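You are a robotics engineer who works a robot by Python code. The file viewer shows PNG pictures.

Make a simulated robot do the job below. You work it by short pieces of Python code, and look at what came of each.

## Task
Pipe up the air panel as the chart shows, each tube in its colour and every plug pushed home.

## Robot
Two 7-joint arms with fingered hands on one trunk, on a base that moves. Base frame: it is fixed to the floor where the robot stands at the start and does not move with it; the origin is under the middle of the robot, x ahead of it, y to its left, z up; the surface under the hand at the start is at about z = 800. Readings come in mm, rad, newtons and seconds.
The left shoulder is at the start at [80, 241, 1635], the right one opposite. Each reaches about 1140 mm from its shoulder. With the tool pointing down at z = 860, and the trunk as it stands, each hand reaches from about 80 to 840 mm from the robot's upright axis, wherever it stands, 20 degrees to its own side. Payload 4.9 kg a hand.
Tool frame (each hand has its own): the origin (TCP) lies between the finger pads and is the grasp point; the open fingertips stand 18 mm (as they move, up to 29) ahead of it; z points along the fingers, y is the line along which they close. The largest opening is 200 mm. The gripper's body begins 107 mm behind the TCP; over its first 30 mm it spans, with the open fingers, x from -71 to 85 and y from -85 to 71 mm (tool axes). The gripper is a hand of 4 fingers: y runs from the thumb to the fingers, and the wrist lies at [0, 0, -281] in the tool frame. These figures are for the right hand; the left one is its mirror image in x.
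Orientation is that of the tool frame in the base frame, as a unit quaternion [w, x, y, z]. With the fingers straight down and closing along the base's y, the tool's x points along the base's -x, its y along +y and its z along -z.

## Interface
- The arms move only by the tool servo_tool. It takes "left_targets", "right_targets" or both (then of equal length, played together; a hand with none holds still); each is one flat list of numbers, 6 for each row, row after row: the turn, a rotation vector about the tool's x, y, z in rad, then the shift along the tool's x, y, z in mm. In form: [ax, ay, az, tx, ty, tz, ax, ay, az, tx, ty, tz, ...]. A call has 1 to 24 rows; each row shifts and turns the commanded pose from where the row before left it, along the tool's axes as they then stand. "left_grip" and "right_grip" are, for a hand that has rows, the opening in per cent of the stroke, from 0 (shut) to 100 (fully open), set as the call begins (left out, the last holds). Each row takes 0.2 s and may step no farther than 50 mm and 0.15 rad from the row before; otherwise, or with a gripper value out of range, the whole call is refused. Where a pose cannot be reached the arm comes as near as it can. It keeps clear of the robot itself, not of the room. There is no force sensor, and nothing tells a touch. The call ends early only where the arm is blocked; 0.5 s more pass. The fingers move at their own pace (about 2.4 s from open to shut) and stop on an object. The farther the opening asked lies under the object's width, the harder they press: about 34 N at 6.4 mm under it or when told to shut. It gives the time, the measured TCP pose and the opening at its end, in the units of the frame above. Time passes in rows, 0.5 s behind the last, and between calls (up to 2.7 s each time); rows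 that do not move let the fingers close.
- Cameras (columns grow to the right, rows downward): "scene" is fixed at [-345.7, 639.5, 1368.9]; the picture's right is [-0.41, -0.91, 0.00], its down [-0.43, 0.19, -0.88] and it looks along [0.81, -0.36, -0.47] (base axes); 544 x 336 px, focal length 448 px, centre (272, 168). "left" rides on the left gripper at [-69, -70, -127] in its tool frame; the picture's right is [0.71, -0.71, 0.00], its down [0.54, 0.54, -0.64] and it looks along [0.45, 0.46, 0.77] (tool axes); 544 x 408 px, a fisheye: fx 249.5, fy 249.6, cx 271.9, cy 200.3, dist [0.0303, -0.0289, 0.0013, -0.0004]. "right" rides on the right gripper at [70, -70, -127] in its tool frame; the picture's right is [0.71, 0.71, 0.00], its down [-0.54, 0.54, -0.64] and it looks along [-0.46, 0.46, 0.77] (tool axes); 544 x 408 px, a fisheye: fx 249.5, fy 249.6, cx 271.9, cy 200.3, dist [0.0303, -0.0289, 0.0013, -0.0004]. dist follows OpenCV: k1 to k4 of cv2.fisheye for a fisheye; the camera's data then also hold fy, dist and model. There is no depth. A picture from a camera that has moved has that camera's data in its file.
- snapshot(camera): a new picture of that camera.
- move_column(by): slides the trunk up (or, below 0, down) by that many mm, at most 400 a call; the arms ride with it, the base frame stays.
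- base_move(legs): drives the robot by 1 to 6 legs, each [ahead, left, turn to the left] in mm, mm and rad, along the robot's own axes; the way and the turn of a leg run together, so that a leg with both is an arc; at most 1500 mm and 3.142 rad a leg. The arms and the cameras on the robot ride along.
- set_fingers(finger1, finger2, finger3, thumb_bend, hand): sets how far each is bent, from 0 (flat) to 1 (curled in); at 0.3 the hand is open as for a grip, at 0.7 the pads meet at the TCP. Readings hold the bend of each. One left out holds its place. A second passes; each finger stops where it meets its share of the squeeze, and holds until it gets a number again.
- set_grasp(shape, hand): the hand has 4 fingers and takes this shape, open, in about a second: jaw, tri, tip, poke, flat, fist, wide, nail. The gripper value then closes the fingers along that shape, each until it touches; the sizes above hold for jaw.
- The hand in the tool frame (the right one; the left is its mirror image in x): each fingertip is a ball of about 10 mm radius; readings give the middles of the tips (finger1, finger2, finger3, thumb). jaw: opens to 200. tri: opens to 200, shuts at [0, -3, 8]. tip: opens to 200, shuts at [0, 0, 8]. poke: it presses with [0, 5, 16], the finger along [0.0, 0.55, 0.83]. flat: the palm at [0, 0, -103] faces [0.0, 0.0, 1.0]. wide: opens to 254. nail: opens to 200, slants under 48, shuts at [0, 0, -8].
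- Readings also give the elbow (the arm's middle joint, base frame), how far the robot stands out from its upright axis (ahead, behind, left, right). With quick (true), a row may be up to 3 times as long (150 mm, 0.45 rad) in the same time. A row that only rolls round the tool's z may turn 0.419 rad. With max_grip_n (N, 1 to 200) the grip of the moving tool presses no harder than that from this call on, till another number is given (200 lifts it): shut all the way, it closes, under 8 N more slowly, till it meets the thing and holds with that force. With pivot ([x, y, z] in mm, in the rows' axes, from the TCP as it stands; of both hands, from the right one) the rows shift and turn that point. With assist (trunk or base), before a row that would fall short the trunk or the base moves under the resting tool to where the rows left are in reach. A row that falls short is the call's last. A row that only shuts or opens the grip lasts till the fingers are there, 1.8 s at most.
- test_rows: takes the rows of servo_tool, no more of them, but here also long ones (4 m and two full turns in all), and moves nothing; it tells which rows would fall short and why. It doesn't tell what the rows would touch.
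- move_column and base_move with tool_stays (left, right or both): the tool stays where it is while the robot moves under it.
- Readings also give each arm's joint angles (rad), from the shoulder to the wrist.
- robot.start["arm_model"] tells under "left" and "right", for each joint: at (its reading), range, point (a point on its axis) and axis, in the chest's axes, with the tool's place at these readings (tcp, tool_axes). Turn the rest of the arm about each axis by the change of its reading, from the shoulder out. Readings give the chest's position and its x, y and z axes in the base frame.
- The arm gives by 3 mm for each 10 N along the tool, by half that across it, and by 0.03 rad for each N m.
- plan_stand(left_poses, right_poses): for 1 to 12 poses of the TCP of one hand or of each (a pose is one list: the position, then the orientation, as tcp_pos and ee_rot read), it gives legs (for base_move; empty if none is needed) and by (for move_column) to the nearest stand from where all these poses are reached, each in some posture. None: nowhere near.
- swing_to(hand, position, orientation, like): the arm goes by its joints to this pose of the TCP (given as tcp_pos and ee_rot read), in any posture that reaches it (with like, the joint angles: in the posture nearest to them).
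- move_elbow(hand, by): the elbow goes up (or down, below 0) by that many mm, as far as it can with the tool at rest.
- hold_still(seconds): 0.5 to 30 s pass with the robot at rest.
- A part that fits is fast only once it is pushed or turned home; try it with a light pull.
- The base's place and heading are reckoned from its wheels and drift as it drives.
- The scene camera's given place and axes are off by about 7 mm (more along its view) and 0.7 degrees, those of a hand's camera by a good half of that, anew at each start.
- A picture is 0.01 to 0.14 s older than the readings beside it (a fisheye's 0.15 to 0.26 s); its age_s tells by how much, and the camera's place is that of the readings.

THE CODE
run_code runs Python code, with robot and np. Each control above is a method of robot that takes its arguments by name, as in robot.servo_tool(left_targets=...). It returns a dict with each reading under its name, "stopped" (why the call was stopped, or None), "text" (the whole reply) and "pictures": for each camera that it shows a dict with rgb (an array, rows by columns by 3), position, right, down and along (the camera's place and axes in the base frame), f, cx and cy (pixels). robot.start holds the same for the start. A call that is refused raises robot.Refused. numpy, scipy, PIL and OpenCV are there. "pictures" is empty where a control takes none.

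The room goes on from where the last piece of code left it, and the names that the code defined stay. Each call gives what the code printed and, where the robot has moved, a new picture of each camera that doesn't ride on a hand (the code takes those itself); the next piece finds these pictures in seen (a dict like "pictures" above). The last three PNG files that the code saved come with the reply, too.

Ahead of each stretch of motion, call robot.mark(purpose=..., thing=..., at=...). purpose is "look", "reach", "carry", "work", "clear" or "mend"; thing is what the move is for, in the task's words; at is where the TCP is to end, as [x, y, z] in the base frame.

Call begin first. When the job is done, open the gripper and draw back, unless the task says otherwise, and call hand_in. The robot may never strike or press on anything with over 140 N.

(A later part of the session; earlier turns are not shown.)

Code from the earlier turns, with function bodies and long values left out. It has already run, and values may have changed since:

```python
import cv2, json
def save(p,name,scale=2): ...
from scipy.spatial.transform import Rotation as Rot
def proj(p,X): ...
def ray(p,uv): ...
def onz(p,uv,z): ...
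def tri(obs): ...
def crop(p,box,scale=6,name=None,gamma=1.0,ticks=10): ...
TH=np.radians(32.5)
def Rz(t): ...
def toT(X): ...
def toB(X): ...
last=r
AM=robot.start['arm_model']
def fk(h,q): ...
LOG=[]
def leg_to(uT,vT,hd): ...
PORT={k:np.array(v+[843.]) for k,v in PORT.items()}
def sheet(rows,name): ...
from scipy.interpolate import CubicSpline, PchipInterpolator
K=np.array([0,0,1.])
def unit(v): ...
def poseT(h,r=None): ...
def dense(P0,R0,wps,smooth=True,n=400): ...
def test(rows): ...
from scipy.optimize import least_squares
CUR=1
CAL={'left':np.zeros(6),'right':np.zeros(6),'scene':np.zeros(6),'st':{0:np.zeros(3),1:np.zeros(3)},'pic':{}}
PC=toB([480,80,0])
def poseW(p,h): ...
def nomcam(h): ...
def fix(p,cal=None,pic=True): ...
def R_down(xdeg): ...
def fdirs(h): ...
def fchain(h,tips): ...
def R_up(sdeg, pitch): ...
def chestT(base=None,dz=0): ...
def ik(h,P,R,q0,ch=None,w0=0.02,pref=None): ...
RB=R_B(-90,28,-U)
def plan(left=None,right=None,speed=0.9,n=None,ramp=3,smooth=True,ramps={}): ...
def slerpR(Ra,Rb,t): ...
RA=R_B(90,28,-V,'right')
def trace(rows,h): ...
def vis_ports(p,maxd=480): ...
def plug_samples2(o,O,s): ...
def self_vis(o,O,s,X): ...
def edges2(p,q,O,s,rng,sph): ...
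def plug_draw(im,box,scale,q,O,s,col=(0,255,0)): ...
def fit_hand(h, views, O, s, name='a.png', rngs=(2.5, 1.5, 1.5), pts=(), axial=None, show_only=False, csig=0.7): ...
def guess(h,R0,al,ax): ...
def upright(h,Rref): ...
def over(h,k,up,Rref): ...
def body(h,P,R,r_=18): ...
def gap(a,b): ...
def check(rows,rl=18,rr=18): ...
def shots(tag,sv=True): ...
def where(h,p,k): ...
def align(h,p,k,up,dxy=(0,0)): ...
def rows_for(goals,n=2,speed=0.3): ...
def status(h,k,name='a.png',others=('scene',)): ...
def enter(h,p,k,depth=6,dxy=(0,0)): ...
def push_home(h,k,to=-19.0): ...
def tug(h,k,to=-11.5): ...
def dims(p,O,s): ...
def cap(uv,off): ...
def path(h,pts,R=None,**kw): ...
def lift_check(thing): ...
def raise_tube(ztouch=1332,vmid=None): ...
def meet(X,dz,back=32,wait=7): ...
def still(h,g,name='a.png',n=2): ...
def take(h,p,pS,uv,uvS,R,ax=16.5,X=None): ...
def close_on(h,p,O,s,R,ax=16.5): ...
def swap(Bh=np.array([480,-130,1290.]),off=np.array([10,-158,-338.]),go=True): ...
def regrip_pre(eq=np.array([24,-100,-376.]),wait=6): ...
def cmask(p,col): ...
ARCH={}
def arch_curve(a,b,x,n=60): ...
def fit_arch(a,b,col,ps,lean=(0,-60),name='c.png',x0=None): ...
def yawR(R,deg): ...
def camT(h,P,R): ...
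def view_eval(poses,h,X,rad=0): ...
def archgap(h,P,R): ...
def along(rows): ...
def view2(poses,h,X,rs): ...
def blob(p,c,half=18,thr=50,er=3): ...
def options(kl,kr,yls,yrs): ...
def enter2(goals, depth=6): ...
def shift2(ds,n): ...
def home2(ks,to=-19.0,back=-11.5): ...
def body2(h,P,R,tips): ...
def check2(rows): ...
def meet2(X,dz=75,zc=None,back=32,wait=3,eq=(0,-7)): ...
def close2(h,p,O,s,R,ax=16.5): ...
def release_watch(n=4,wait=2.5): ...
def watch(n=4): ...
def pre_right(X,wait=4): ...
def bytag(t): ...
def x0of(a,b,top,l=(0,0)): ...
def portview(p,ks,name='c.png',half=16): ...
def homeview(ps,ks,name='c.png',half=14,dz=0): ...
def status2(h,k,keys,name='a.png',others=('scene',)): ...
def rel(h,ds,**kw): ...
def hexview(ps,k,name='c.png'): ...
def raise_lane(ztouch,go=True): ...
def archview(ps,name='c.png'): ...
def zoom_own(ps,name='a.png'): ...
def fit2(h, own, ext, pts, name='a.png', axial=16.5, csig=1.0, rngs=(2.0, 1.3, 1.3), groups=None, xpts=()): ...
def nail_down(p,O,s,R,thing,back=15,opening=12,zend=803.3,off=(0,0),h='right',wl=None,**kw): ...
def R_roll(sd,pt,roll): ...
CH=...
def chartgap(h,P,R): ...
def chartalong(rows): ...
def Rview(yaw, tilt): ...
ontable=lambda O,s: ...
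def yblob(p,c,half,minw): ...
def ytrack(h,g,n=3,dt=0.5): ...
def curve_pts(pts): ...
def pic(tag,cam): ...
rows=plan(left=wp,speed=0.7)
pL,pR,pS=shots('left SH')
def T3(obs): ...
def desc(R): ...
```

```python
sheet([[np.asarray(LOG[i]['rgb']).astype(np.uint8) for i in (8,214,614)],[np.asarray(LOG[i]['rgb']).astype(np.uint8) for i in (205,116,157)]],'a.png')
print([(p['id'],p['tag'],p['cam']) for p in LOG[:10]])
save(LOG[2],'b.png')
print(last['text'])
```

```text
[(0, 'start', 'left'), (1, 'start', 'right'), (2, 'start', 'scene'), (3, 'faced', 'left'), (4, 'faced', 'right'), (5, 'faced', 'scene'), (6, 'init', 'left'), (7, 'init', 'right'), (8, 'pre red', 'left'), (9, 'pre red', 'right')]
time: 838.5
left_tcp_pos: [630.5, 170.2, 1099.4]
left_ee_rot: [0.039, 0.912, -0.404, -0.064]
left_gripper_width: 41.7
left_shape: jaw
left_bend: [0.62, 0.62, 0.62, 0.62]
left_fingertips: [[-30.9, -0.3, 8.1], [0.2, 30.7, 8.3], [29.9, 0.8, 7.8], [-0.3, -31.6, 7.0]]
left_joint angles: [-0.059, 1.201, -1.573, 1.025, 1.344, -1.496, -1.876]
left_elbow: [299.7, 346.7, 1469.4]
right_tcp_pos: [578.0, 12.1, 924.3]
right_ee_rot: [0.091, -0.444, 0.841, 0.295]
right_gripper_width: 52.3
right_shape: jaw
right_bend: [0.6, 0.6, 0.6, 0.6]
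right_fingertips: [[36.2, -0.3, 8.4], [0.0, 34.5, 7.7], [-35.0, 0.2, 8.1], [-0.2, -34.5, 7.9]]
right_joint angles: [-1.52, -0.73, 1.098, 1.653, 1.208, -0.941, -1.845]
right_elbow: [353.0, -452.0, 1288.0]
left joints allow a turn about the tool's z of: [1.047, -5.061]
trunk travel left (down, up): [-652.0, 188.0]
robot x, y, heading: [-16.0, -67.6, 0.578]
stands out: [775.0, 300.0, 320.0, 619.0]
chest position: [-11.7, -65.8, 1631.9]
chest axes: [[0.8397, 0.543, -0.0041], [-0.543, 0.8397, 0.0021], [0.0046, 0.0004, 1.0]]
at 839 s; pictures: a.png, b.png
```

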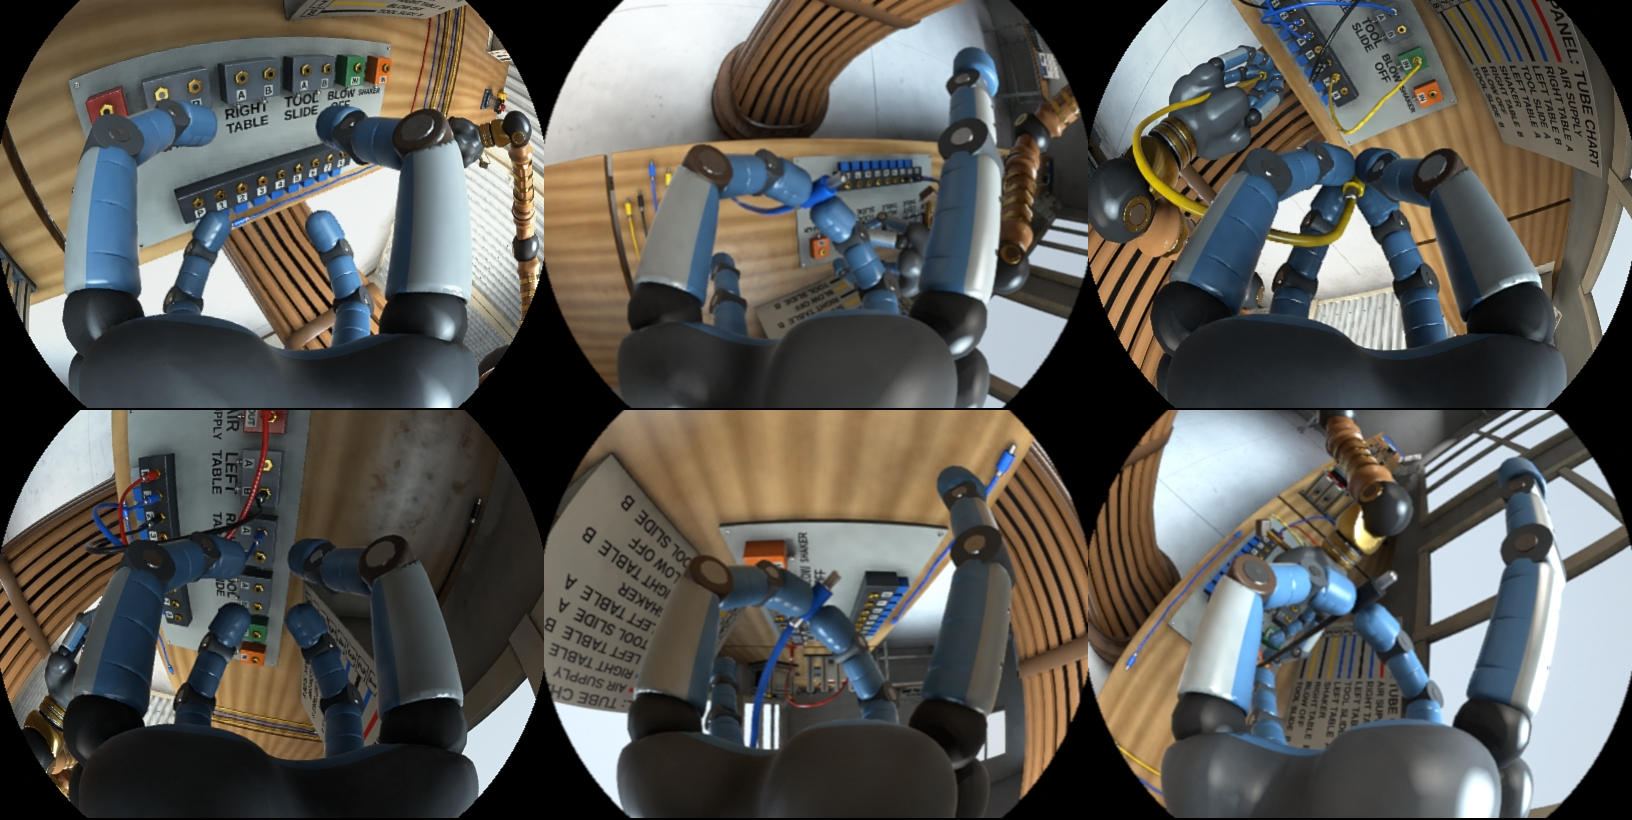

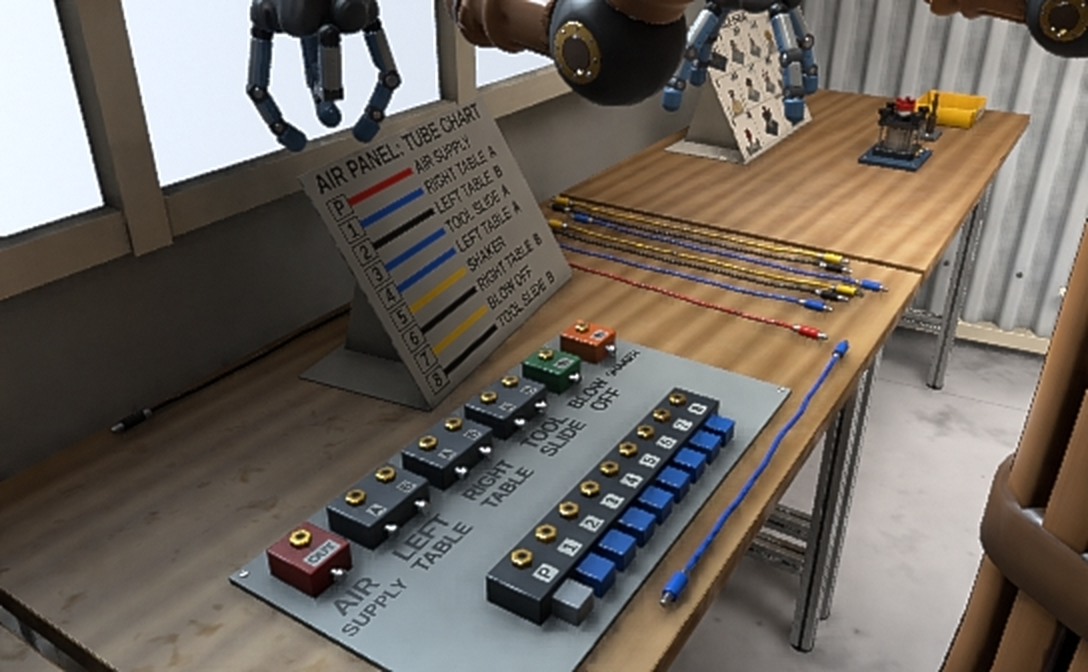

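```python
def prof_overlay(p,h,box,sc,prof):
    q=fix(p); P,R=poseW(p,h); im=crop(p,box,sc,None,0.7)
    for z,rr in prof:
        c=P+R@np.array([0,0,z]); side=unit(np.cross(R[:,2],c-q['position']))
        a=np.linspace(0,2*np.pi,60); X=c+rr*(np.outer(np.cos(a),R[:,0])+np.outer(np.sin(a),R[:,1]))
        uv=((proj(q,X)-box[:2]+0.5)*sc).astype(np.int32); cv2.polylines(im,[uv],False,(0,255,0),1)
    return im
prof=[(-107,71),(-137,69),(-165,45),(-185,32),(-230,35),(-281,42)]
sheet([[prof_overlay(pS,'right',(300,0,440,140),6,prof),prof_overlay(LOG[614],'right',(0,40,210,250),4,prof)]],'a.png')
def axdist(p,uv):
    q=fix(p); d=toT(ray(q,uv)); o=toT(q['position']); c=np.array([-50.,-48]); n=unit(np.r_[-d[1],d[0]]); t=(c-o[:2])@d[:2]/(d[:2]@d[:2]); return round(abs((c-o[:2])@n)),round(o[2]+t*d[2])
sheet([[crop(LOG[214],(150,0,450,160),4,None,0.8,ticks=20)],[crop(LOG[8],(150,180,450,340),4,None,0.8,ticks=20)]],'b.png')
print([ (i,round(LOG[i]['r']['left_gripper_width'],1)) for i in (146,)], LOG[580]['r']['right_fingertips'],LOG[581]['r']['right_fingertips'],LOG[580]['r']['right_gripper_width'])
print(np.round(fchain('right',LOG[580]['r']['right_fingertips']),0).tolist())
```

```text
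[(146, 11.6)] [[140.3, 0.1, -7.8], [-0.4, 17.0, -11.3], [-144.2, -0.2, -10.9], [-0.1, -20.4, -10.6]] [[120.8, 0.4, 3.2], [0.1, 14.6, -8.0], [-123.0, -0.4, 3.0], [0.1, -14.0, -8.3]] 24.5
[[[58.0, 0.0, -108.0], [100.0, 0.0, -66.0], [129.0, 0.0, -32.0], [140.0, 0.0, -8.0]], [[0.0, 58.0, -108.0], [0.0, 66.0, -49.0], [0.0, 43.0, -13.0], [0.0, 17.0, -11.0]], [[-58.0, 0.0, -108.0], [-102.0, 0.0, -68.0], [-133.0, 0.0, -35.0], [-144.0, 0.0, -11.0]], [[0.0, -58.0, -108.0], [0.0, -70.0, -50.0], [0.0, -47.0, -14.0], [0.0, -20.0, -11.0]]]
at 839 s; pictures: a.png, b.png
```

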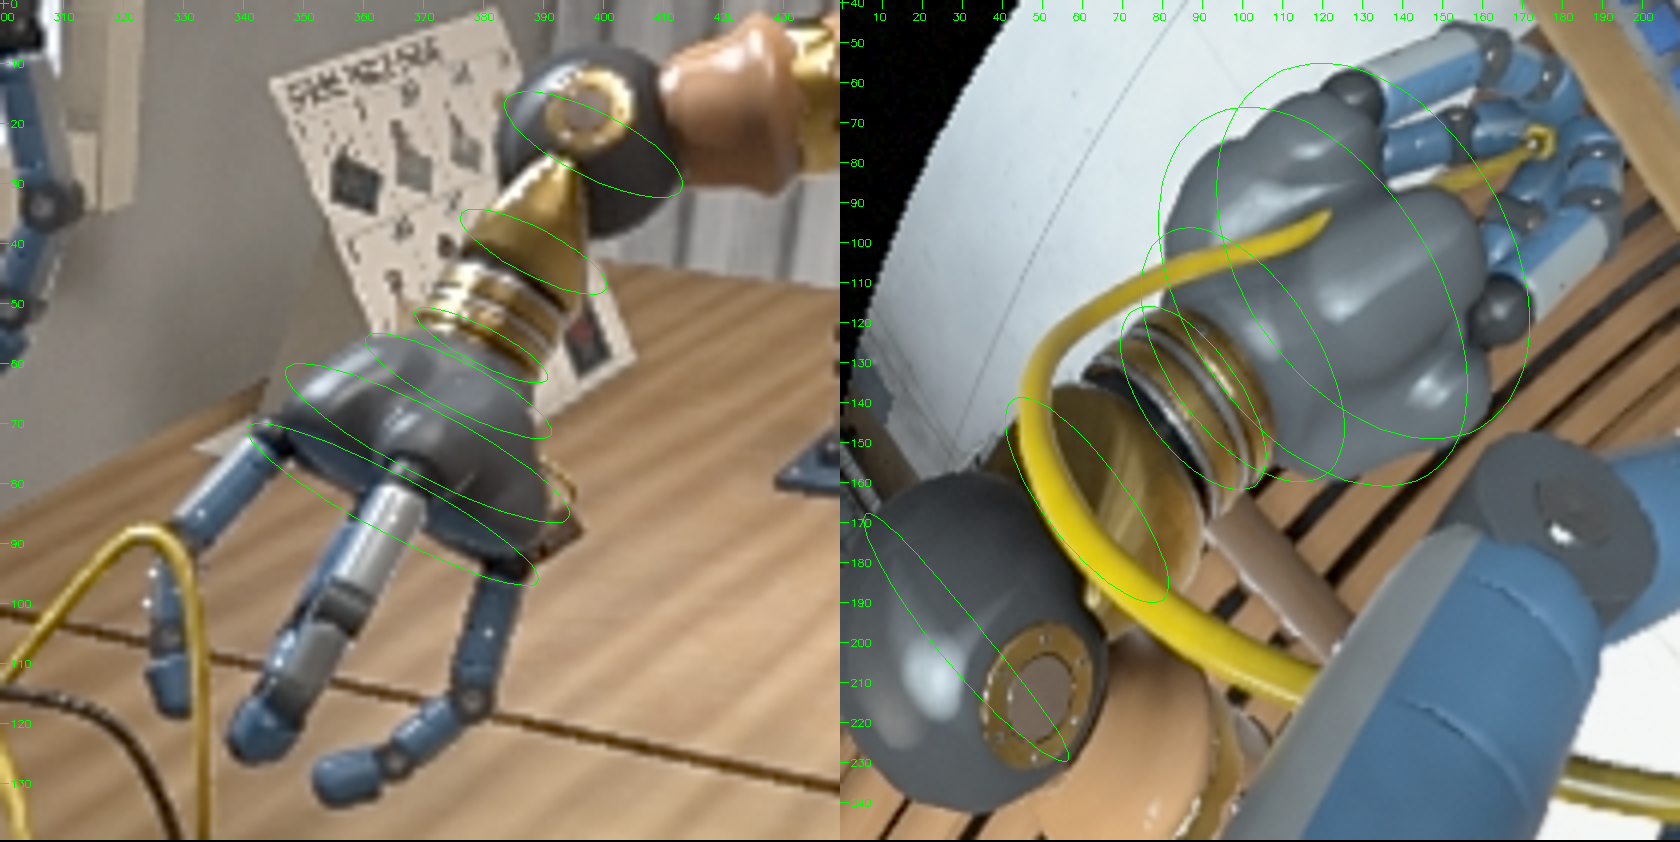

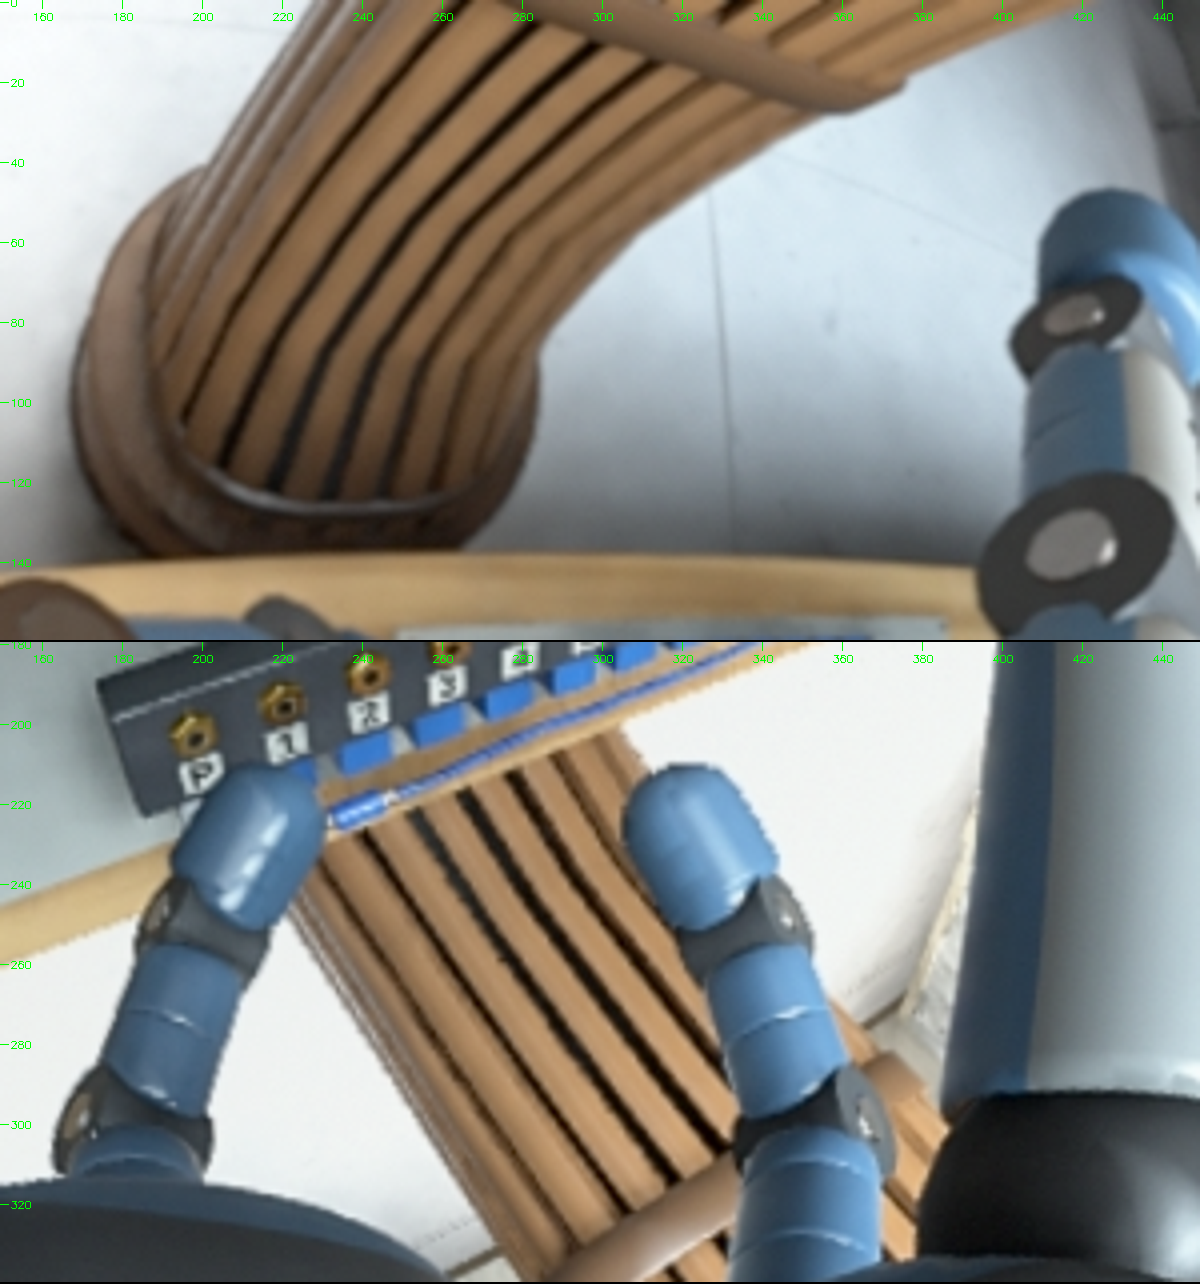

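```python
print([axdist(LOG[214],uv) for uv in [(228,0),(212,22),(203,38),(410,2),(376,19),(345,36),(310,56),(287,82)]])
print([axdist(LOG[8],uv) for uv in [(222,245),(250,290),(276,330),(305,202)]])
def chest2(u,v,hd,dz):
    Rh=Rz(np.radians(hd)); return np.array([u,v,1632+dz])+Rh@[4,0,0],Rh
def lean(R,deg): return Rot.from_rotvec(np.array([0,-np.radians(deg),0])).as_matrix()@R   # fingers toward +u
Rp=lean(R_down(90),10); print(Rp.round(2))
Gp=np.array([910,263.5,803.3])
qL=np.array(last['left_joint angles']); qR=np.array(last['right_joint angles'])
rng=np.random.default_rng(0)
def sols(h,P,R,ch,n=14):
    rg=np.array(AM[h]['range']); out=[]
    for i in range(n):
        q,e,el=ik(h,P,R,rng.uniform(rg[:,0],rg[:,1])*0.8,ch,w0=0.002)
        out.append((round(e,1),q.round(2).tolist(),el.round().tolist()))
    return sorted(out)
for st in [(-50,-48,0,-400),(20,-48,0,-300),(40,-48,0,-250),(-50,-48,-30,-200),(-50,-48,-30,-150),(0,-48,-20,-150),(20,-48,-30,0),(20,-48,-30,-60),(30,0,-35,0)]:
    ch=chest2(*st); sh=ch[0]+ch[1]@np.array([76,241,3]); W=Gp-Rp[:,2]*281
    q,e,el=ik('left',Gp,Rp,qL,ch,w0=0.005)
    print(st,'d',round(np.linalg.norm(W-sh)),q.round(2),round(e,1),el.round())
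print(fk('left',qL)[2].round(), chestT())
```

```text
[(228, 829), (235, 699), (235, 583), (57, 1200), (63, 1100), (67, 993), (70, 841), (109, 681)]
[(209, 540), (202, 763), (200, 924), (145, 607)]
[[ 0.    0.98  0.17]
 [ 1.   -0.    0.  ]
 [ 0.    0.17 -0.98]]
(-50, -48, 0, -400) d 848 [ 0.34  1.33 -1.37  0.54  1.24 -1.3   0.19] 0.0 [ 452.  300. 1135.]
(20, -48, 0, -300) d 806 [ 0.52  1.05 -1.2   0.91  0.89 -1.35  0.32] 0.0 [ 460.  356. 1125.]
(40, -48, 0, -250) d 805 [ 0.54  0.97 -1.2   0.92  0.83 -1.31  0.31] 0.0 [ 462.  354. 1145.]
(-50, -48, -30, -200) d 817 [ 0.96  1.45 -2.56  0.84 -0.92  0.63 -2.93] 0.0 [ 545.  287. 1347.]
(-50, -48, -30, -150) d 840 [ 0.95  1.3  -2.44  0.65 -1.01  0.68 -2.99] 0.0 [ 533.  270. 1333.]
(0, -48, -20, -150) d 820 [ 0.75  1.37 -2.56  0.82 -0.99  0.59 -2.85] 0.0 [ 561.  300. 1363.]
(20, -48, -30, 0) d 868 [ 0.99  0.95 -2.    0.45 -1.57  0.65 -2.99] 11.1 [ 539.  247. 1359.]
(20, -48, -30, -60) d 831 [ 0.98  1.22 -2.56  0.74 -1.05  0.51 -2.9 ] 0.0 [ 583.  280. 1387.]
(30, 0, -35, 0) d 845 [ 1.    1.09 -2.56  0.6  -1.02  0.48 -2.93] 0.0 [ 592.  274. 1395.]
[[  72.  240.  111.]
 [  73.  240.    1.]
 [ 198.  232.  -47.]
 [ 487.  174. -159.]
 [ 579.   77. -197.]
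 [ 700. -171. -250.]
 [ 691. -166. -319.]] (array([ -45.22199415,  -49.20875172, 1631.9       ]), array([[ 0.99994948, -0.00679107,  0.00409452],
       [ 0.00679107,  0.99994948, -0.00213422],
       [-0.0041    ,  0.0021    ,  1.        ]]))
at 839 s; pictures: none, as the robot has not moved
```

```python
def poly(pts,n=200):
    pts=np.array(pts,float); s=np.r_[0,np.cumsum(np.linalg.norm(np.diff(pts,axis=0),axis=1))]; return PchipInterpolator(s,pts)(np.linspace(0,s[-1],n))
def fit_arch2(a,b,views,x0=None):
    A,B=PORT[a],PORT[b]
    if x0 is None: x0=np.r_[70,70,A+K*170+(B-A)*.1,(A+B)/2+K*230,B+K*170+(A-B)*.1]
    qs=[(fix(p),np.array(pts,float)) for p,pts in views]
    def res(x):
        X=arch_curve(a,b,x); Xd=poly(X,500); out=[]
        for q,pts in qs:
            uv=proj(q,toB(Xd)); out.append(np.linalg.norm(pts[:,None]-uv[None],axis=2).min(1))
        return np.r_[np.concatenate(out),(np.linalg.norm(np.diff(X,axis=0),axis=1).sum()-480)/8,(x-x0)/80]
    s=least_squares(res,x0,x_scale=30,diff_step=1e-3); X=arch_curve(a,b,s.x); ARCH[(a,b)]=X; print(s.cost,X[::5].round().astype(int).tolist())
fit_arch2('5','SH',[(pL,np.array([(185,131),(150,145),(120,163),(135,170),(200,161),(300,156),(380,165),(440,180),(470,189)])/2),(pS,np.array([(628,400),(624,340),(612,285),(595,238),(578,220),(569,228),(574,255),(583,285)])/2),(pR,np.array([(526,420),(535,470),(560,525),(600,572),(635,594)])/2)])
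archview([pL,pS],'a.png')
for k,X in ARCH.items(): print(k,X[np.argmax(X[:,2])].round())
print(CUR,CAL['st'],PC)
```

```text
10.273694129917718 [[388, 56, 880], [396, 51, 945], [419, 36, 1000], [452, 15, 1034], [486, -12, 1042], [518, -42, 1030], [542, -74, 1003], [556, -105, 972], [563, -130, 944], [564, -146, 924], [564, -152, 913], [565, -150, 901]]
('P', 'AS') [ 450.  197. 1038.]
('1', 'RA') [ 495.  173. 1067.]
('2', 'LB') [ 440.  216. 1056.]
('4', 'LA') [ 469.  203. 1052.]
('3', 'TA') [ 456.  134. 1057.]
('7', 'BO') [ 441.  -73. 1082.]
('6', 'RB') [ 443.   50. 1065.]
('5', 'SH') [ 480.   -6. 1043.]
1 {0: array([ 1.53940808, -1.36055829, -2.66497778]), 1: array([0., 0., 0.])} [361.84392532 325.37512767   0.        ]
at 839 s; pictures: a.png
```

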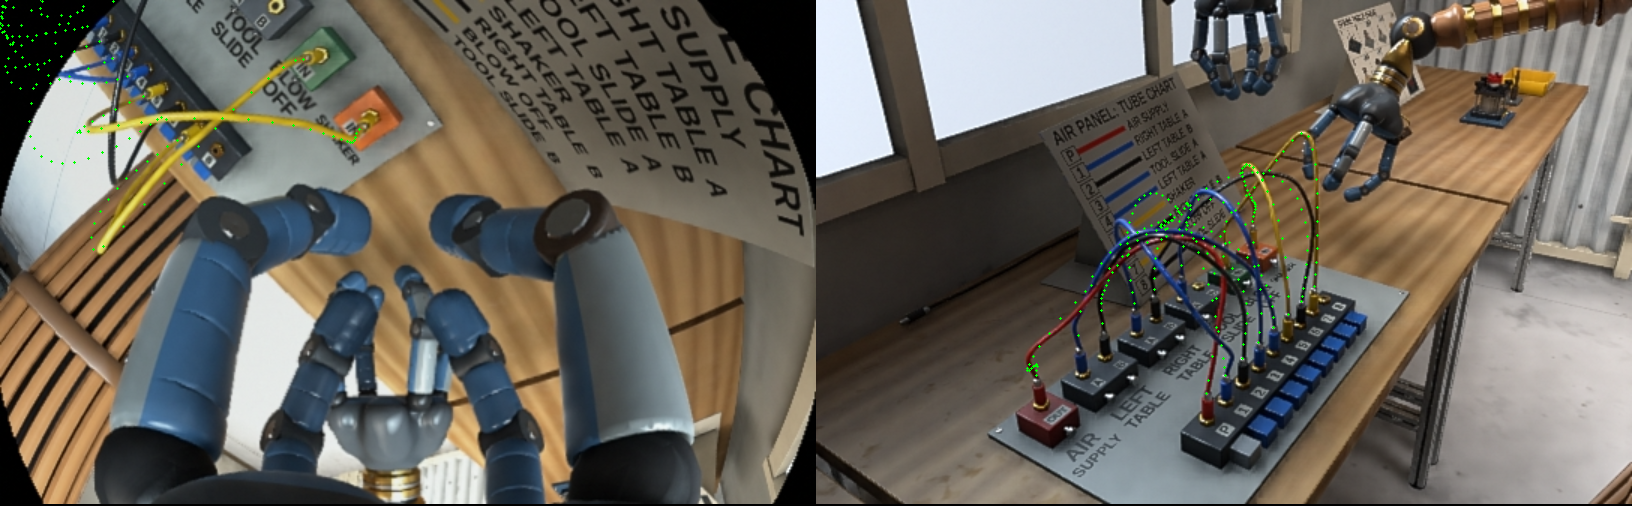

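```python
def axd(p,uv,c):
    q=fix(p); d=toT(ray(q,uv)); o=toT(q['position']); c=np.array(c,float); n=unit(np.r_[-d[1],d[0]]); t=(c-o[:2])@d[:2]/(d[:2]@d[:2]); return round(abs((c-o[:2])@n)),round(o[2]+t*d[2])
print([axd(LOG[2],uv,(0,0)) for uv in [(475,335),(490,290),(491,262),(515,200),(535,140)]], LOG[214]['r']['robot x, y, heading'], LOG[8]['r']['robot x, y, heading'])
AP=np.vstack(list(ARCH.values()))
def armgap(h,q,ch):
    c,C=ch; pts=fk(h,q)[2]@C.T+c; S_=[np.r_[pts[3],70]]
    for a,b,r_ in((pts[1],pts[3],62),(pts[3],pts[5],55)):
        S_+=[np.r_[a+(b-a)*t,r_] for t in np.linspace(0,1,12)]
    S_=np.array(S_); return round((np.linalg.norm(S_[:,None,:3]-AP[None],axis=2)-S_[:,None,3]).min())
def nailpts(h,cons=False):
    S_=[]; tips=[fdirs(h)[0]*144-K*9,np.array([0,19,-11.]),fdirs(h)[2]*144-K*9,np.array([0,-19,-11.])]
    for ch in fchain(h,tips):
        for a,b in zip(ch[:-1],ch[1:]): S_+=[np.r_[a+(b-a)*t,12] for t in np.linspace(0,1,5)]
    pr=[(-104,71),(-120,70),(-137,66),(-150,69 if cons else 58),(-165,69 if cons else 45),(-185,35),(-210,35),(-230,37),(-255,40),(-281,46),(-305,40)]
    for z,r_ in pr: S_+=[np.r_[r_*np.cos(a),r_*np.sin(a),z,0] for a in np.linspace(0,2*np.pi,24,endpoint=False)]
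    S_.append(np.r_[nomcam(h)[0]+[0,0,-8],22]); return np.array(S_)
def boxd(X,lo,hi):
    d=np.maximum(np.array(lo)-X,X-np.array(hi)); return np.linalg.norm(np.maximum(d,0),axis=1)+np.minimum(d.max(1),0)
SILL=952.
def wallgap(P,R,h='left',cons=False):
    S_=nailpts(h,cons); X=P+S_[:,:3]@R.T; r_=S_[:,3]
    return [round(float(a.min())) for a in (991-X[:,0]-r_, np.minimum(boxd(X,(SILL,-2000,973),(1000,2000,1028)),boxd(X,(SILL-5,143,970),(1000,197,2000)))-r_, np.linalg.norm(X[:,None]-CH[None],axis=2).min(1)-r_)]
for P,l in [((910,263,803.3),6),((910,263,803.3),8),((910,263,803.3),10),((910,263,817),10),((910,263,817),13),((908,263,827),14),((885,263,868),14),((880,263,868),10),((860,263,950),10)]:
    R=lean(R_down(90),l); print(P,l,wallgap(np.array(P,float),R),wallgap(np.array(P,float),R,cons=True))
for st in [(30,-48,0,-250),(30,-48,0,-280),(30,-48,-8,-200),(40,-48,-8,-180)]:
    ch=chest2(*st); sh=ch[0]+ch[1]@np.array([73,240,1]); print(st,'d',round(np.linalg.norm(Gp-Rp[:,2]*281-sh)))
    for q3 in(-1.2,-1.57,-2.0):
        q0=np.array([0.5,1.1,q3,0.8,0.9,-1.3,0.3])
        c,C=ch
        def res(q):
            p,r_,_,_=fk('left',q); return np.r_[(p-C.T@(Gp-c))/100,Rot.from_matrix(r_.T@C.T@Rp).as_rotvec()*3,q[2]-q3]
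        q=least_squares(res,q0).x; print('  ',q.round(2),(C@fk('left',q)[2][3]+c).round(),armgap('left',q,ch))
```

```text
[(58, 679), (56, 795), (67, 855), (59, 985), (56, 1091)] [-16.0, -67.6, 0.578] [-16.0, -67.6, 0.578]
(910, 263, 803.3) 6 [6, 14, 124] [6, -2, 124]
(910, 263, 803.3) 8 [8, 14, 123] [8, -3, 123]
(910, 263, 803.3) 10 [10, 16, 122] [10, 3, 122]
(910, 263, 817) 10 [10, 10, 117] [10, 0, 117]
(910, 263, 817) 13 [14, 11, 116] [14, 9, 116]
(908, 263, 827) 14 [17, 13, 111] [17, 13, 111]
(885, 263, 868) 14 [40, 16, 93] [40, 16, 93]
(880, 263, 868) 10 [40, 17, 92] [40, 17, 92]
(860, 263, 950) 10 [60, 21, 84] [60, 21, 84]
(30, -48, 0, -250) d 816
   [ 0.51  1.   -1.2   0.86  0.86 -1.28  0.29] [ 461.  346. 1154.] 92
   [ 0.54  1.15 -1.57  0.86  1.18 -1.14  0.39] [ 478.  367. 1201.] 134
   [ 0.5   1.34 -2.    0.86  1.59 -0.94  0.43] [ 504.  365. 1264.] 175
(30, -48, 0, -280) d 805
   [ 0.54  1.01 -1.2   0.93  0.86 -1.34  0.32] [ 460.  358. 1131.] 88
   [ 0.57  1.18 -1.57  0.93  1.18 -1.19  0.42] [ 477.  381. 1184.] 131
   [ 0.53  1.39 -2.    0.93  1.59 -0.96  0.47] [ 503.  379. 1255.] 175
(30, -48, -8, -200) d 808
   [ 0.71  0.9  -1.2   0.92  0.78 -1.25  0.28] [ 464.  342. 1168.] 99
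   [ 0.75  1.06 -1.57  0.92  1.08 -1.11  0.4 ] [ 484.  369. 1216.] 145
   [ 0.7   1.27 -2.    0.92  1.49 -0.9   0.47] [ 517.  372. 1284.] 191
(40, -48, -8, -180) d 808
   [ 0.72  0.87 -1.2   0.92  0.76 -1.23  0.28] [ 465.  340. 1177.] 104
   [ 0.76  1.03 -1.57  0.92  1.06 -1.1   0.4 ] [ 487.  368. 1224.] 150
   [ 0.71  1.24 -2.    0.92  1.45 -0.88  0.48] [ 521.  372. 1291.] 196
at 839 s; pictures: none, as the robot has not moved
```

```python
def chain(h,q0,wps,ch,step=4,verbose=True):
    q=np.array(q0); c,C=ch; p,r_,_,_=fk(h,q); P0,R0=C@p+c,C@r_; out=[]; rg=np.array(AM[h]['range'])
    for nm,P,R in wps:
        Pd,Rd,L=dense(P0,R0,[(P,R)],n=max(3,int(dense(P0,R0,[(P,R)])[2][-1]/1.5))); emax=0; mg=9; ag=999
        for Pi,Ri in zip(Pd[1:],Rd.as_matrix()[1:]):
            q,e,el=ik(h,Pi,Ri,q,ch,w0=0.01); emax=max(emax,e); mg=min(mg,np.minimum(q-rg[:,0],rg[:,1]-q).min()); ag=min(ag,armgap(h,q,ch))
        if verbose: print('  %-8s'%nm,q.round(2),'err %.1f margin %.2f'%(emax,mg),'elb',el.round().astype(int).tolist(),'armgap',ag)
        P0,R0=np.array(P,float),R
    return q
cx,cv=490,-440
for st in [(125,-35,-12,0)]:
    ch=chest2(*st); print(st,'d',round(np.linalg.norm(Gp-Rp[:,2]*281-(ch[0]+ch[1]@np.array([73,240,1])))))
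    chain('left',qL,[('pre',[800,263,1130],lean(R_down(90),10)),('look',[885,263,868],lean(R_down(90),14)),('pick',Gp,Rp),('l1',[850,255,950],lean(R_up(75,8),6)),('l2',[825,220,1170],R_up(38,38)),('l3',[815,190,1400],R_up(10,68)),
      ('l4',[760,130,1640],R_up(-15,78)),('l5',[cx,cv+60,1640],R_up(-80,78)),('hang',[cx,cv,1400],R_up(-85,78)),('s1',[cx+5,cv+175,1320],slerpR(R_up(-85,78),RB,.33)),('s2',[cx,cv+163,1092],slerpR(R_up(-85,78),RB,.7)),('s3',[cx-10,cv-7,952],RB),('take',[cx-10,cv-30,905],RB),('up',[560,-150,1200],yawR(R_down(45),-50)),('TB',[565,11,900],yawR(R_down(45),-69))],ch)
    chain('right',qR,[('wait',[cx,cv-95,1046],RA),('take',[cx,cv,905],RA),('top',[cx,cv-165,1290],RA),('mid',[380,-300,1150],yawR(R_down(-135),-50)),('8',[389,-58,900],yawR(R_down(-135),-69)),('off',[310,-120,1030],yawR(R_down(-135),-69))],ch)
```

```text
(125, -35, -12, 0) d 828
  pre      [ 0.87  1.92 -2.56  1.94 -1.81  0.48 -1.82] err 175.9 margin 0.01 elb [604, 430, 1757] armgap 305
  look     [ 0.76  1.31 -2.56  1.21 -1.89  0.42 -2.03] err 0.0 margin 0.01 elb [623, 386, 1486] armgap 251
  pick     [ 0.7   1.07 -2.34  0.77 -1.54  0.54 -2.62] err 0.0 margin 0.09 elb [599, 334, 1393] armgap 243
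  l1       [ 0.78  1.46 -2.48  1.47 -1.91  0.71 -2.2 ] err 0.0 margin 0.08 elb [635, 401, 1554] armgap 266
  l2       [ 0.64  1.87 -2.51  2.09 -2.33  1.14 -2.08] err 0.0 margin 0.05 elb [657, 345, 1734] armgap 288
  l3       [ 0.75  2.15 -2.43  2.53 -2.85  1.53 -2.11] err 8.5 margin 0.01 elb [597, 363, 1854] armgap 351
  l4       [ 1.64  2.07 -1.39  2.56 -2.59  0.73 -2.99] err 64.8 margin 0.01 elb [345, 563, 1853] armgap 497
  l5       [ 0.41  1.92 -1.52  2.49 -2.82  0.84 -2.99] err 92.4 margin 0.01 elb [669, 226, 1790] armgap 543
  hang     [ 0.11  1.81 -1.89  2.26 -2.85  0.8  -2.99] err 93.6 margin 0.01 elb [682, 101, 1726] armgap 446
  s1       [ 0.63  1.22 -1.92  2.56 -2.85  1.08 -2.99] err 70.0 margin 0.01 elb [645, 317, 1466] armgap 357
  s2       [ 0.77  0.71 -2.09  2.17 -2.85  1.13 -2.71] err 41.1 margin 0.01 elb [505, 301, 1282] armgap 170
  s3       [ 0.01  0.57 -1.49  1.45 -2.6   1.02 -2.28] err 0.0 margin 0.01 elb [483, 95, 1259] armgap 101
  take     [-0.13  0.59 -1.44  1.25 -2.57  0.89 -2.29] err 0.0 margin 0.27 elb [477, 61, 1265] armgap 90
  up       [ 0.48  1.15 -1.71  2.16 -1.99  1.69 -2.91] err 0.0 margin 0.09 elb [653, 253, 1447] armgap 142
  TB       [ 0.46  1.31 -2.56  1.89 -2.35  0.84 -2.99] err 13.8 margin 0.01 elb [667, 264, 1486] armgap 101
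  wait     [-1.53 -1.08  1.2   1.76  1.5  -1.33 -2.37] err 0.0 margin 0.07 elb [91, -672, 1407] armgap 500
  take     [-1.57 -0.88  1.02  1.62  1.31 -1.15 -2.36] err 0.0 margin 0.17 elb [118, -619, 1330] armgap 433
  top      [-1.52 -1.14  1.7   1.89  1.7  -1.79 -2.25] err 0.0 margin 0.01 elb [87, -694, 1451] armgap 510
  mid      [-1.61 -0.81  0.96  2.56  0.72 -1.95 -0.57] err 18.7 margin 0.01 elb [134, -597, 1307] armgap 356
  8        [-1.78 -0.36  0.56  1.92  0.19 -1.62 -0.11] err 0.0 margin 0.09 elb [173, -412, 1201] armgap 56
  off      [-1.72 -0.57  0.43  2.38  0.24 -1.85  0.05] err 0.0 margin 0.12 elb [156, -498, 1235] armgap 132
at 839 s; pictures: none, as the robot has not moved
```

```python
for i in [0,3,8,147,304,311,312,332,404,424,457,458,506,577,593,594,614,632]:
    r_=LOG[i]['r']; print(i,LOG[i]['tag'],np.round(r_['left_joint angles'],2),toT(r_['left_elbow']).round(),'|',np.round(r_['right_joint angles'],2),toT(r_['right_elbow']).round())
def chain(h,q0,wps,ch,pref3=None,verbose=True):
    q=np.array(q0); c,C=ch; p,r_,_,_=fk(h,q); P0,R0=C@p+c,C@r_; rg=np.array(AM[h]['range']); mid=rg.mean(1); hw=(rg[:,1]-rg[:,0])/2
    for nm,P,R in wps:
        Pd,Rd,L=dense(P0,R0,[(P,R)],n=max(3,int(dense(P0,R0,[(P,R)])[2][-1]/0.8))); emax=0; mg=9; ag=999; w6=9
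        for Pi,Ri in zip(Pd[1:],Rd.as_matrix()[1:]):
            Pc=C.T@(Pi-c); Rc=C.T@Ri; qp=q.copy()
            def res(q):
                p,r_,_,_=fk(h,q); return np.r_[(p-Pc)/100,Rot.from_matrix(r_.T@Rc).as_rotvec()*3,(q-qp)*0.02,0.012*((q-mid)/hw)**4]
            s=least_squares(res,np.clip(q,rg[:,0]+.011,rg[:,1]-.011),bounds=(rg[:,0]+0.01,rg[:,1]-0.01),max_nfev=12); q=s.x; e=np.linalg.norm(s.fun[:6])*100
            emax=max(emax,e); mg=min(mg,np.minimum(q-rg[:,0],rg[:,1]-q).min()); ag=min(ag,armgap(h,q,ch)); w6=min(w6,abs(q[5]))
        el=C@fk(h,q)[2][3]+c
        if verbose: print('  %-6s'%nm,q.round(2),'err %.1f margin %.2f q6min %.2f'%(emax,mg,w6),'elb',el.round().astype(int).tolist(),'armgap',ag)
        P0,R0=np.array(P,float),R
    return q
st=(125,-35,-12,0); ch1=chest2(*st); ch0=chestT()
def back(P,R,ch1=ch1,ch0=ch0):
    M=ch0[1]@ch1[1].T; return ch0[0]+M@(np.array(P,float)-ch1[0]),M@R
preL=back([810,263,1130],lean(R_down(90),10)); print(preL[0])
q=chain('left',qL,[('a',[640,-60,1190],R_down(-20)),('b',[620,250,1190],R_down(60)),('pre',*preL)],ch0)
q=chain('left',q,[('look',[885,263,868],lean(R_down(90),14)),('pick',Gp,Rp),('l1',[850,255,950],lean(R_up(75,8),6)),('l2',[825,220,1170],R_up(38,38)),('l3',[840,150,1400],R_up(0,68)),
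      ('l4',[800,0,1640],R_up(-35,78)),('l5',[cx,cv+20,1640],R_up(-80,78)),('hang',[cx,cv,1400],R_up(-85,78)),('s1',[cx+5,cv+175,1320],slerpR(R_up(-85,78),RB,.33)),('s2',[cx,cv+163,1092],slerpR(R_up(-85,78),RB,.7)),('s3',[cx-10,cv-7,952],RB),('take',[cx-10,cv-30,905],RB),('up',[560,-150,1200],yawR(R_down(45),-50)),('TB',[565,11,900],yawR(R_down(45),-69))],ch1)
```

```text
0 start [ 0.12  0.43  0.32  1.61 -0.14 -2.02  1.1 ] [ 404.   76. 1244.] | [ 0.15  0.42 -0.48  1.63  0.21 -2.   -1.18] [ 115. -374. 1242.]
3 faced [ 0.12  0.43  0.32  1.61 -0.14 -2.02  1.1 ] [ 246.  235. 1245.] | [ 0.15  0.42 -0.48  1.63  0.21 -2.   -1.18] [ 246. -297. 1240.]
8 pre red [-0.67  0.88  1.75  1.66 -0.61 -1.96  1.29] [ 317.   23. 1343.] | [ 1.11  0.78 -1.94  1.31  1.2  -1.7  -1.  ] [ 199. -542. 1307.]
147 above bk1 [ 0.51  0.6  -1.5   1.71  0.84 -1.3   0.28] [ 270.  286. 1268.] | [ 1.63  0.98 -2.33  1.76  0.75 -1.09 -0.98] [  42. -647. 1362.]
304 lifted bl2 [ 0.49  0.48 -1.39  1.72  0.74 -1.37  0.2 ] [ 233.  264. 1243.] | [-1.63 -0.77  1.68  1.79  2.15 -1.56  0.23] [  89. -597. 1321.]
311 held [ 0.09  0.52 -1.28  1.24  0.77 -1.01  0.18] [ 261.  176. 1254.] | [-1.67 -0.85  1.76  1.88  2.23 -1.52  0.35] [ 104. -619. 1347.]
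312 sway [ 0.49  0.7  -1.16  2.11  1.04 -1.77  0.46] [ 308.  310. 1305.] | [-1.66 -0.64  1.32  1.68  1.09 -1.35 -2.06] [  95. -541. 1269.]
332 hover bl2 [ 0.48  0.85 -1.69  1.22  0.98 -1.39 -1.79] [ 340.  315. 1332.] | [-1.12  0.15  0.2   1.48 -0.2  -1.53  0.13] [  80. -193. 1196.]
404 both held bk2 [ 0.49  0.7  -1.15  2.13  1.03 -1.78  0.46] [ 310.  303. 1302.] | [-1.84 -0.49  1.56  1.58  0.96 -1.44 -2.1 ] [ 128. -477. 1242.]
424 over 6 RB [ 0.62  0.83 -1.67  1.24  0.98 -1.44 -1.39] [ 314.  353. 1328.] | [-1.37 -0.14  0.58  1.76  0.05 -1.44 -0.5 ] [  46. -315. 1185.]
457 held [ 0.1   0.54 -1.32  1.24  0.79 -0.98  0.21] [ 270.  180. 1258.] | [-1.67 -0.81  1.8   1.88  2.2  -1.56  0.38] [ 103. -610. 1331.]
458 sway [ 0.46  0.72 -1.2   2.15  1.03 -1.75  0.55] [ 317.  301. 1313.] | [-1.52 -0.66  1.24  1.74  1.09 -1.36 -2.1 ] [  58. -551. 1272.]
506 over 7 BO [ 0.38  0.81 -1.6   1.18  1.06 -1.24 -1.72] [ 344.  281. 1325.] | [-1.14 -0.16  0.39  1.79 -0.05 -1.48 -0.19] [  33. -326. 1186.]
577 over ye2 [ 0.49  0.66 -1.23  1.69  0.95 -1.48  0.12] [ 295.  300. 1288.] | [-1.46 -0.92  1.1   1.46  0.9  -1.13 -1.51] [  31. -632. 1350.]
593 held [-0.01  0.59 -1.23  1.14  0.85 -0.98  0.15] [ 285.  156. 1268.] | [-1.68 -0.9   1.74  1.84  2.27 -1.5   0.32] [ 110. -633. 1364.]
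594 sway [ 0.39  0.67 -1.18  2.17  0.96 -1.79  0.58] [ 313.  271. 1293.] | [-1.46 -0.68  1.21  1.75  1.1  -1.36 -2.14] [  38. -557. 1274.]
614 above 5 [ 0.43  1.32 -1.54  1.87  1.47 -1.73 -1.42] [ 435.  343. 1529.] | [-1.   -0.    0.1   1.98 -0.13 -1.86  0.08] [  54. -252. 1188.]
632 over SH [ 0.    0.97 -1.71  0.97  1.18 -1.21 -1.89] [ 390.  160. 1378.] | [-1.52 -0.73  1.1   1.65  1.21 -0.94 -1.85] [  54. -570. 1287.]
[ 553.81876619  389.85050894 1128.3345047 ]
  a      [ 0.35  1.3  -1.63  1.51  1.31 -1.49 -0.75] err 0.0 margin 0.51 q6min 1.49 elb [444, 303, 1513] armgap 311
  b      [ 0.94  1.36 -1.74  1.74  1.34 -1.44  0.3 ] err 0.0 margin 0.52 q6min 1.44 elb [313, 522, 1534] armgap 366
  pre    [ 1.34  1.25 -1.86  1.91  1.04 -1.32  0.89] err 0.0 margin 0.53 q6min 1.32 elb [160, 592, 1482] armgap 334
  look   [ 1.11  0.9  -1.89  1.21  0.82 -0.91  0.66] err 0.0 margin 0.56 q6min 0.91 elb [496, 426, 1346] armgap 226
  pick   [ 0.84  0.83 -1.73  0.77  1.   -0.81  0.41] err 0.0 margin 0.74 q6min 0.81 elb [538, 343, 1328] armgap 209
  l1     [ 1.12  1.01 -1.91  1.47  0.81 -1.23  0.57] err 0.0 margin 0.65 q6min 1.04 elb [509, 453, 1384] armgap 235
  l2     [ 1.07  1.36 -2.04  2.09  0.55 -1.6   0.51] err 0.0 margin 0.41 q6min 1.32 elb [563, 486, 1522] armgap 268
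  l3     [ 1.2   1.63 -2.01  2.49  0.04 -1.42  0.28] err 0.0 margin 0.08 q6min 1.42 elb [526, 537, 1643] armgap 331
  l4     [ 1.33  1.74 -1.43  2.55  0.45 -0.83 -0.12] err 12.3 margin 0.01 q6min 0.83 elb [480, 561, 1713] armgap 422
  l5     [ 0.26  1.52 -1.36  2.4   0.49 -1.02 -0.34] err 25.6 margin 0.01 q6min 0.83 elb [699, 167, 1622] armgap 498
  hang   [ 0.37  1.1  -1.79  2.25 -0.   -0.71 -0.47] err 0.0 margin 0.17 q6min 0.71 elb [647, 205, 1424] armgap 315
  s1     [ 0.85  0.85 -2.07  2.56  0.04 -1.08 -0.16] err 4.2 margin 0.01 q6min 0.81 elb [532, 349, 1325] armgap 238
  s2     [ 0.93  0.57 -2.19  2.19  0.13 -1.17  0.34] err 0.0 margin 0.05 q6min 1.13 elb [440, 304, 1244] armgap 138
  s3     [-0.03  0.46 -1.32  1.45  0.47 -1.08  0.73] err 0.1 margin 0.53 q6min 1.08 elb [443, 96, 1237] armgap 85
  take   [-0.16  0.5  -1.28  1.25  0.51 -0.94  0.74] err 0.0 margin 0.99 q6min 0.94 elb [447, 64, 1247] armgap 77
  up     [ 0.48  1.18 -1.72  2.16  1.17 -1.67  0.24] err 0.0 margin 0.34 q6min 1.08 elb [658, 253, 1457] armgap 87
  TB     [ 0.84  1.02 -2.33  1.87  0.75 -1.15 -0.34] err 0.0 margin 0.23 q6min 1.15 elb [565, 376, 1377] armgap 104
at 839 s; pictures: none, as the robot has not moved
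```

```python
cx,cv=500,-450
qpick=np.array([0.84,0.83,-1.73,0.77,1.,-0.81,0.41])
Rh=R_up(-85,78)
q=chain('left',qpick,[('l1',[850,255,950],lean(R_up(75,8),6)),('l2',[830,225,1170],R_up(30,38)),('l3',[835,195,1400],R_up(-15,68)),
      ('l4',[830,160,1640],R_up(-45,78)),('l5',[740,-170,1640],R_up(-65,78)),('l6',[cx+20,cv+20,1600],R_up(-80,78)),('hang',[cx,cv,1400],Rh),('s1',[cx+25,cv+165,1320],slerpR(Rh,RB,.33)),('s2',[cx+10,cv+163,1092],slerpR(Rh,RB,.7)),('s3',[cx-10,cv-7,952],RB),('take',[cx-10,cv-30,905],RB),('up',[600,-200,1150],yawR(R_down(45),-50)),('TB',[565,11,900],yawR(R_down(45),-69))],ch1)
preR=back([cx,cv-95,1046],RA); print(preR[0])
q=chain('right',qR,[('pre',*preR)],ch0)
q=chain('right',q,[('take',[cx,cv,905],RA),('top',[cx,cv-165,1290],RA),('mid',[420,-380,1130],yawR(R_down(-135),-40)),('m2',[350,-160,990],yawR(R_down(-135),-69)),('8',[389,-58,900],yawR(R_down(-135),-69)),('off',[310,-120,1030],yawR(R_down(-135),-69))],ch1)
```

```text
l1     [ 1.12  1.01 -1.91  1.47  0.81 -1.23  0.57] err 0.0 margin 0.65 q6min 1.04 elb [509, 453, 1384] armgap 234
  l2     [ 1.13  1.36 -2.05  2.11  0.5  -1.5   0.38] err 0.0 margin 0.45 q6min 1.29 elb [542, 507, 1523] armgap 266
  l3     [ 1.53  1.63 -2.    2.46 -0.05 -0.86  0.08] err 0.0 margin 0.10 q6min 0.86 elb [398, 607, 1642] armgap 322
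  l4     [ 1.73  1.89 -1.57  2.3   0.13  0.02  0.11] err 0.0 margin 0.10 q6min 0.02 elb [314, 605, 1773] armgap 443
  l5     [ 1.08  1.87 -1.53  2.39  0.33 -0.36 -0.02] err 0.0 margin 0.14 q6min 0.03 elb [557, 483, 1766] armgap 543
  l6     [ 0.31  1.62 -1.53  2.35  0.34 -0.87 -0.17] err 0.0 margin 0.12 q6min 0.45 elb [698, 188, 1658] armgap 517
  hang   [ 0.32  1.22 -1.83  2.22 -0.08 -0.69 -0.28] err 0.0 margin 0.23 q6min 0.69 elb [669, 191, 1470] armgap 332
  s1     [ 0.74  0.97 -1.99  2.49  0.07 -1.04 -0.04] err 0.0 margin 0.07 q6min 0.78 elb [580, 334, 1368] armgap 274
  s2     [ 0.85  0.6  -2.11  2.15  0.17 -1.15  0.35] err 0.0 margin 0.11 q6min 1.08 elb [460, 295, 1252] armgap 142
  s3     [-0.06  0.5  -1.32  1.41  0.51 -1.06  0.75] err 0.1 margin 0.57 q6min 1.06 elb [458, 86, 1247] armgap 94
  take   [-0.2   0.54 -1.28  1.21  0.55 -0.92  0.75] err 0.0 margin 1.02 q6min 0.92 elb [457, 52, 1257] armgap 86
  up     [ 0.39  1.08 -1.68  1.93  1.08 -1.65  0.11] err 0.0 margin 0.36 q6min 1.07 elb [644, 212, 1419] armgap 101
  TB     [ 0.87  1.   -2.32  1.87  0.74 -1.17 -0.37] err 0.0 margin 0.25 q6min 1.17 elb [555, 381, 1369] armgap 104
[ 424.05352987 -465.6412995  1043.09388909]
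  pre    [-1.49 -0.89  1.36  1.72  1.36 -1.54 -2.42] err 0.0 margin 0.26 q6min 1.11 elb [44, -635, 1343] armgap 379
  take   [-1.46 -0.67  1.2   1.59  1.13 -1.39 -2.47] err 0.0 margin 0.34 q6min 1.39 elb [104, -552, 1272] armgap 441
  top    [-1.56 -1.07  1.78  1.85  1.64 -1.88 -2.26] err 0.0 margin 0.08 q6min 1.46 elb [105, -684, 1426] armgap 478
  mid    [-1.44 -0.83  1.04  2.47  0.74 -1.88 -1.02] err 0.0 margin 0.09 q6min 1.81 elb [80, -598, 1315] armgap 395
  m2     [-1.35 -0.54  0.34  2.29  0.18 -1.77 -0.27] err 0.0 margin 0.09 q6min 1.77 elb [82, -474, 1229] armgap 172
  8      [-1.33 -0.29  0.26  1.92  0.08 -1.64 -0.27] err 0.0 margin 0.29 q6min 1.64 elb [121, -375, 1193] armgap 56
  off    [-1.25 -0.5   0.15  2.38  0.08 -1.89 -0.22] err 0.0 margin 0.11 q6min 1.73 elb [67, -444, 1219] armgap 106
at 839 s; pictures: none, as the robot has not moved
```

```python
preL=back([810,263,1140],lean(R_down(90),10))
wl=[(np.array([635,-110,1175.]),R_down(-35)),(np.array([615,170,1195.]),R_down(45)),preL]
rows=plan(left=wl,right=[preR],speed=0.9)
check(rows,18,36); along(rows); chartalong(rows); test(rows)
hd1=TH+np.radians(-12); leg=leg_to(125,-35,hd1); print(leg)
```

```text
Traceback (most recent call last):
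  File "code333", line 3, in <module>
    rows=plan(left=wl,right=[preR],speed=0.9)
  File "code42", line 3, in plan
    D={h:dense(*poseT(h),w,smooth) for h,w in (('left',left),('right',right)) if w}
                ~~~~~^^^
  File "code13", line 7, in poseT
    r=r or last; P,R=pose(r,h); return toT(P),Rz(-TH)@R
                     ~~~~^^^^^
  File "code10", line 3, in pose
    def pose(r,h): return np.array(r[h+'_tcp_pos']),qR(r[h+'_ee_rot'])
                                                    ~~^^^^^^^^^^^^^^^^
TypeError: 'numpy.ndarray' object is not callable
at 839 s; pictures: none, as the robot has not moved
```

```python
qRj=qR.copy(); qLj=qL.copy()
def qR(q): return Rot.from_quat([q[1],q[2],q[3],q[0]]).as_matrix()
old=['BA','R_B','R_down','R_up','Rq','Rview','Rz','align','along','blob','body','cap','check','circ','crop','dense','dims','draw','edges','fix','fk','frame','gap','goto','grip','hdir','ik','keep','need','onplane','onz','over','path','pic','plan','pnp','pose','poseT','poseW','profile','proj','qR','ray','rel','run','sample','save','sheet','shift','shot','show','snap','stT','still','swap','take','test','toB','toT','trace','tri','unit','upright','visible','watch','where','yawR']
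print([n for n in old if not callable(globals().get(n))], poseT('left')[1].round(2))
rows=plan(left=wl,right=[preR],speed=0.9)
check(rows,18,36); along(rows); chartalong(rows); test(rows)
hd1=TH+np.radians(-12); leg=leg_to(125,-35,hd1); print(leg)
```

```text
[] [[ 0.16 -0.98 -0.14]
 [-0.98 -0.17  0.06]
 [-0.09  0.12 -0.99]]
dist [245, 273, 311, 346, 380, 422, 473, 528, 587, 645, 702, 759, 818, 863] gap [135, 164, 199, 231, 265, 310, 363, 424, 488, 540, 590, 642, 680, 708]
left arch gap [144, 154, 165, 169, 166, 166, 173, 167, 146, 139, 139, 147, 152, 161]
right arch gap [141, 151, 166, 181, 196, 212, 227, 242, 258, 274, 289, 305, 321, 333]
left chart gap [159, 166, 175, 185, 183, 181, 179, 179, 194, 204, 230, 269, 314, 344]
right chart gap [216, 224, 235, 246, 256, 265, 276, 287, 298, 309, 321, 333, 346, 355]
28 rows; every row is in reach
left fingertips at the last pose, as now bent (base frame): [[333.0, 550.0, 1158.0], [348.0, 591.0, 1162.0], [307.0, 605.0, 1159.0], [292.0, 565.0, 1155.0]]
right fingertips at the last pose, as now bent (base frame): [[600.0, -176.0, 1012.0], [572.0, -142.0, 1037.0], [609.0, -110.0, 1037.0], [637.0, -142.0, 1013.0]]
[172.97265094333358, 30.749325528785196, -0.2202075033411624]
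at 839 s; pictures: scene
```

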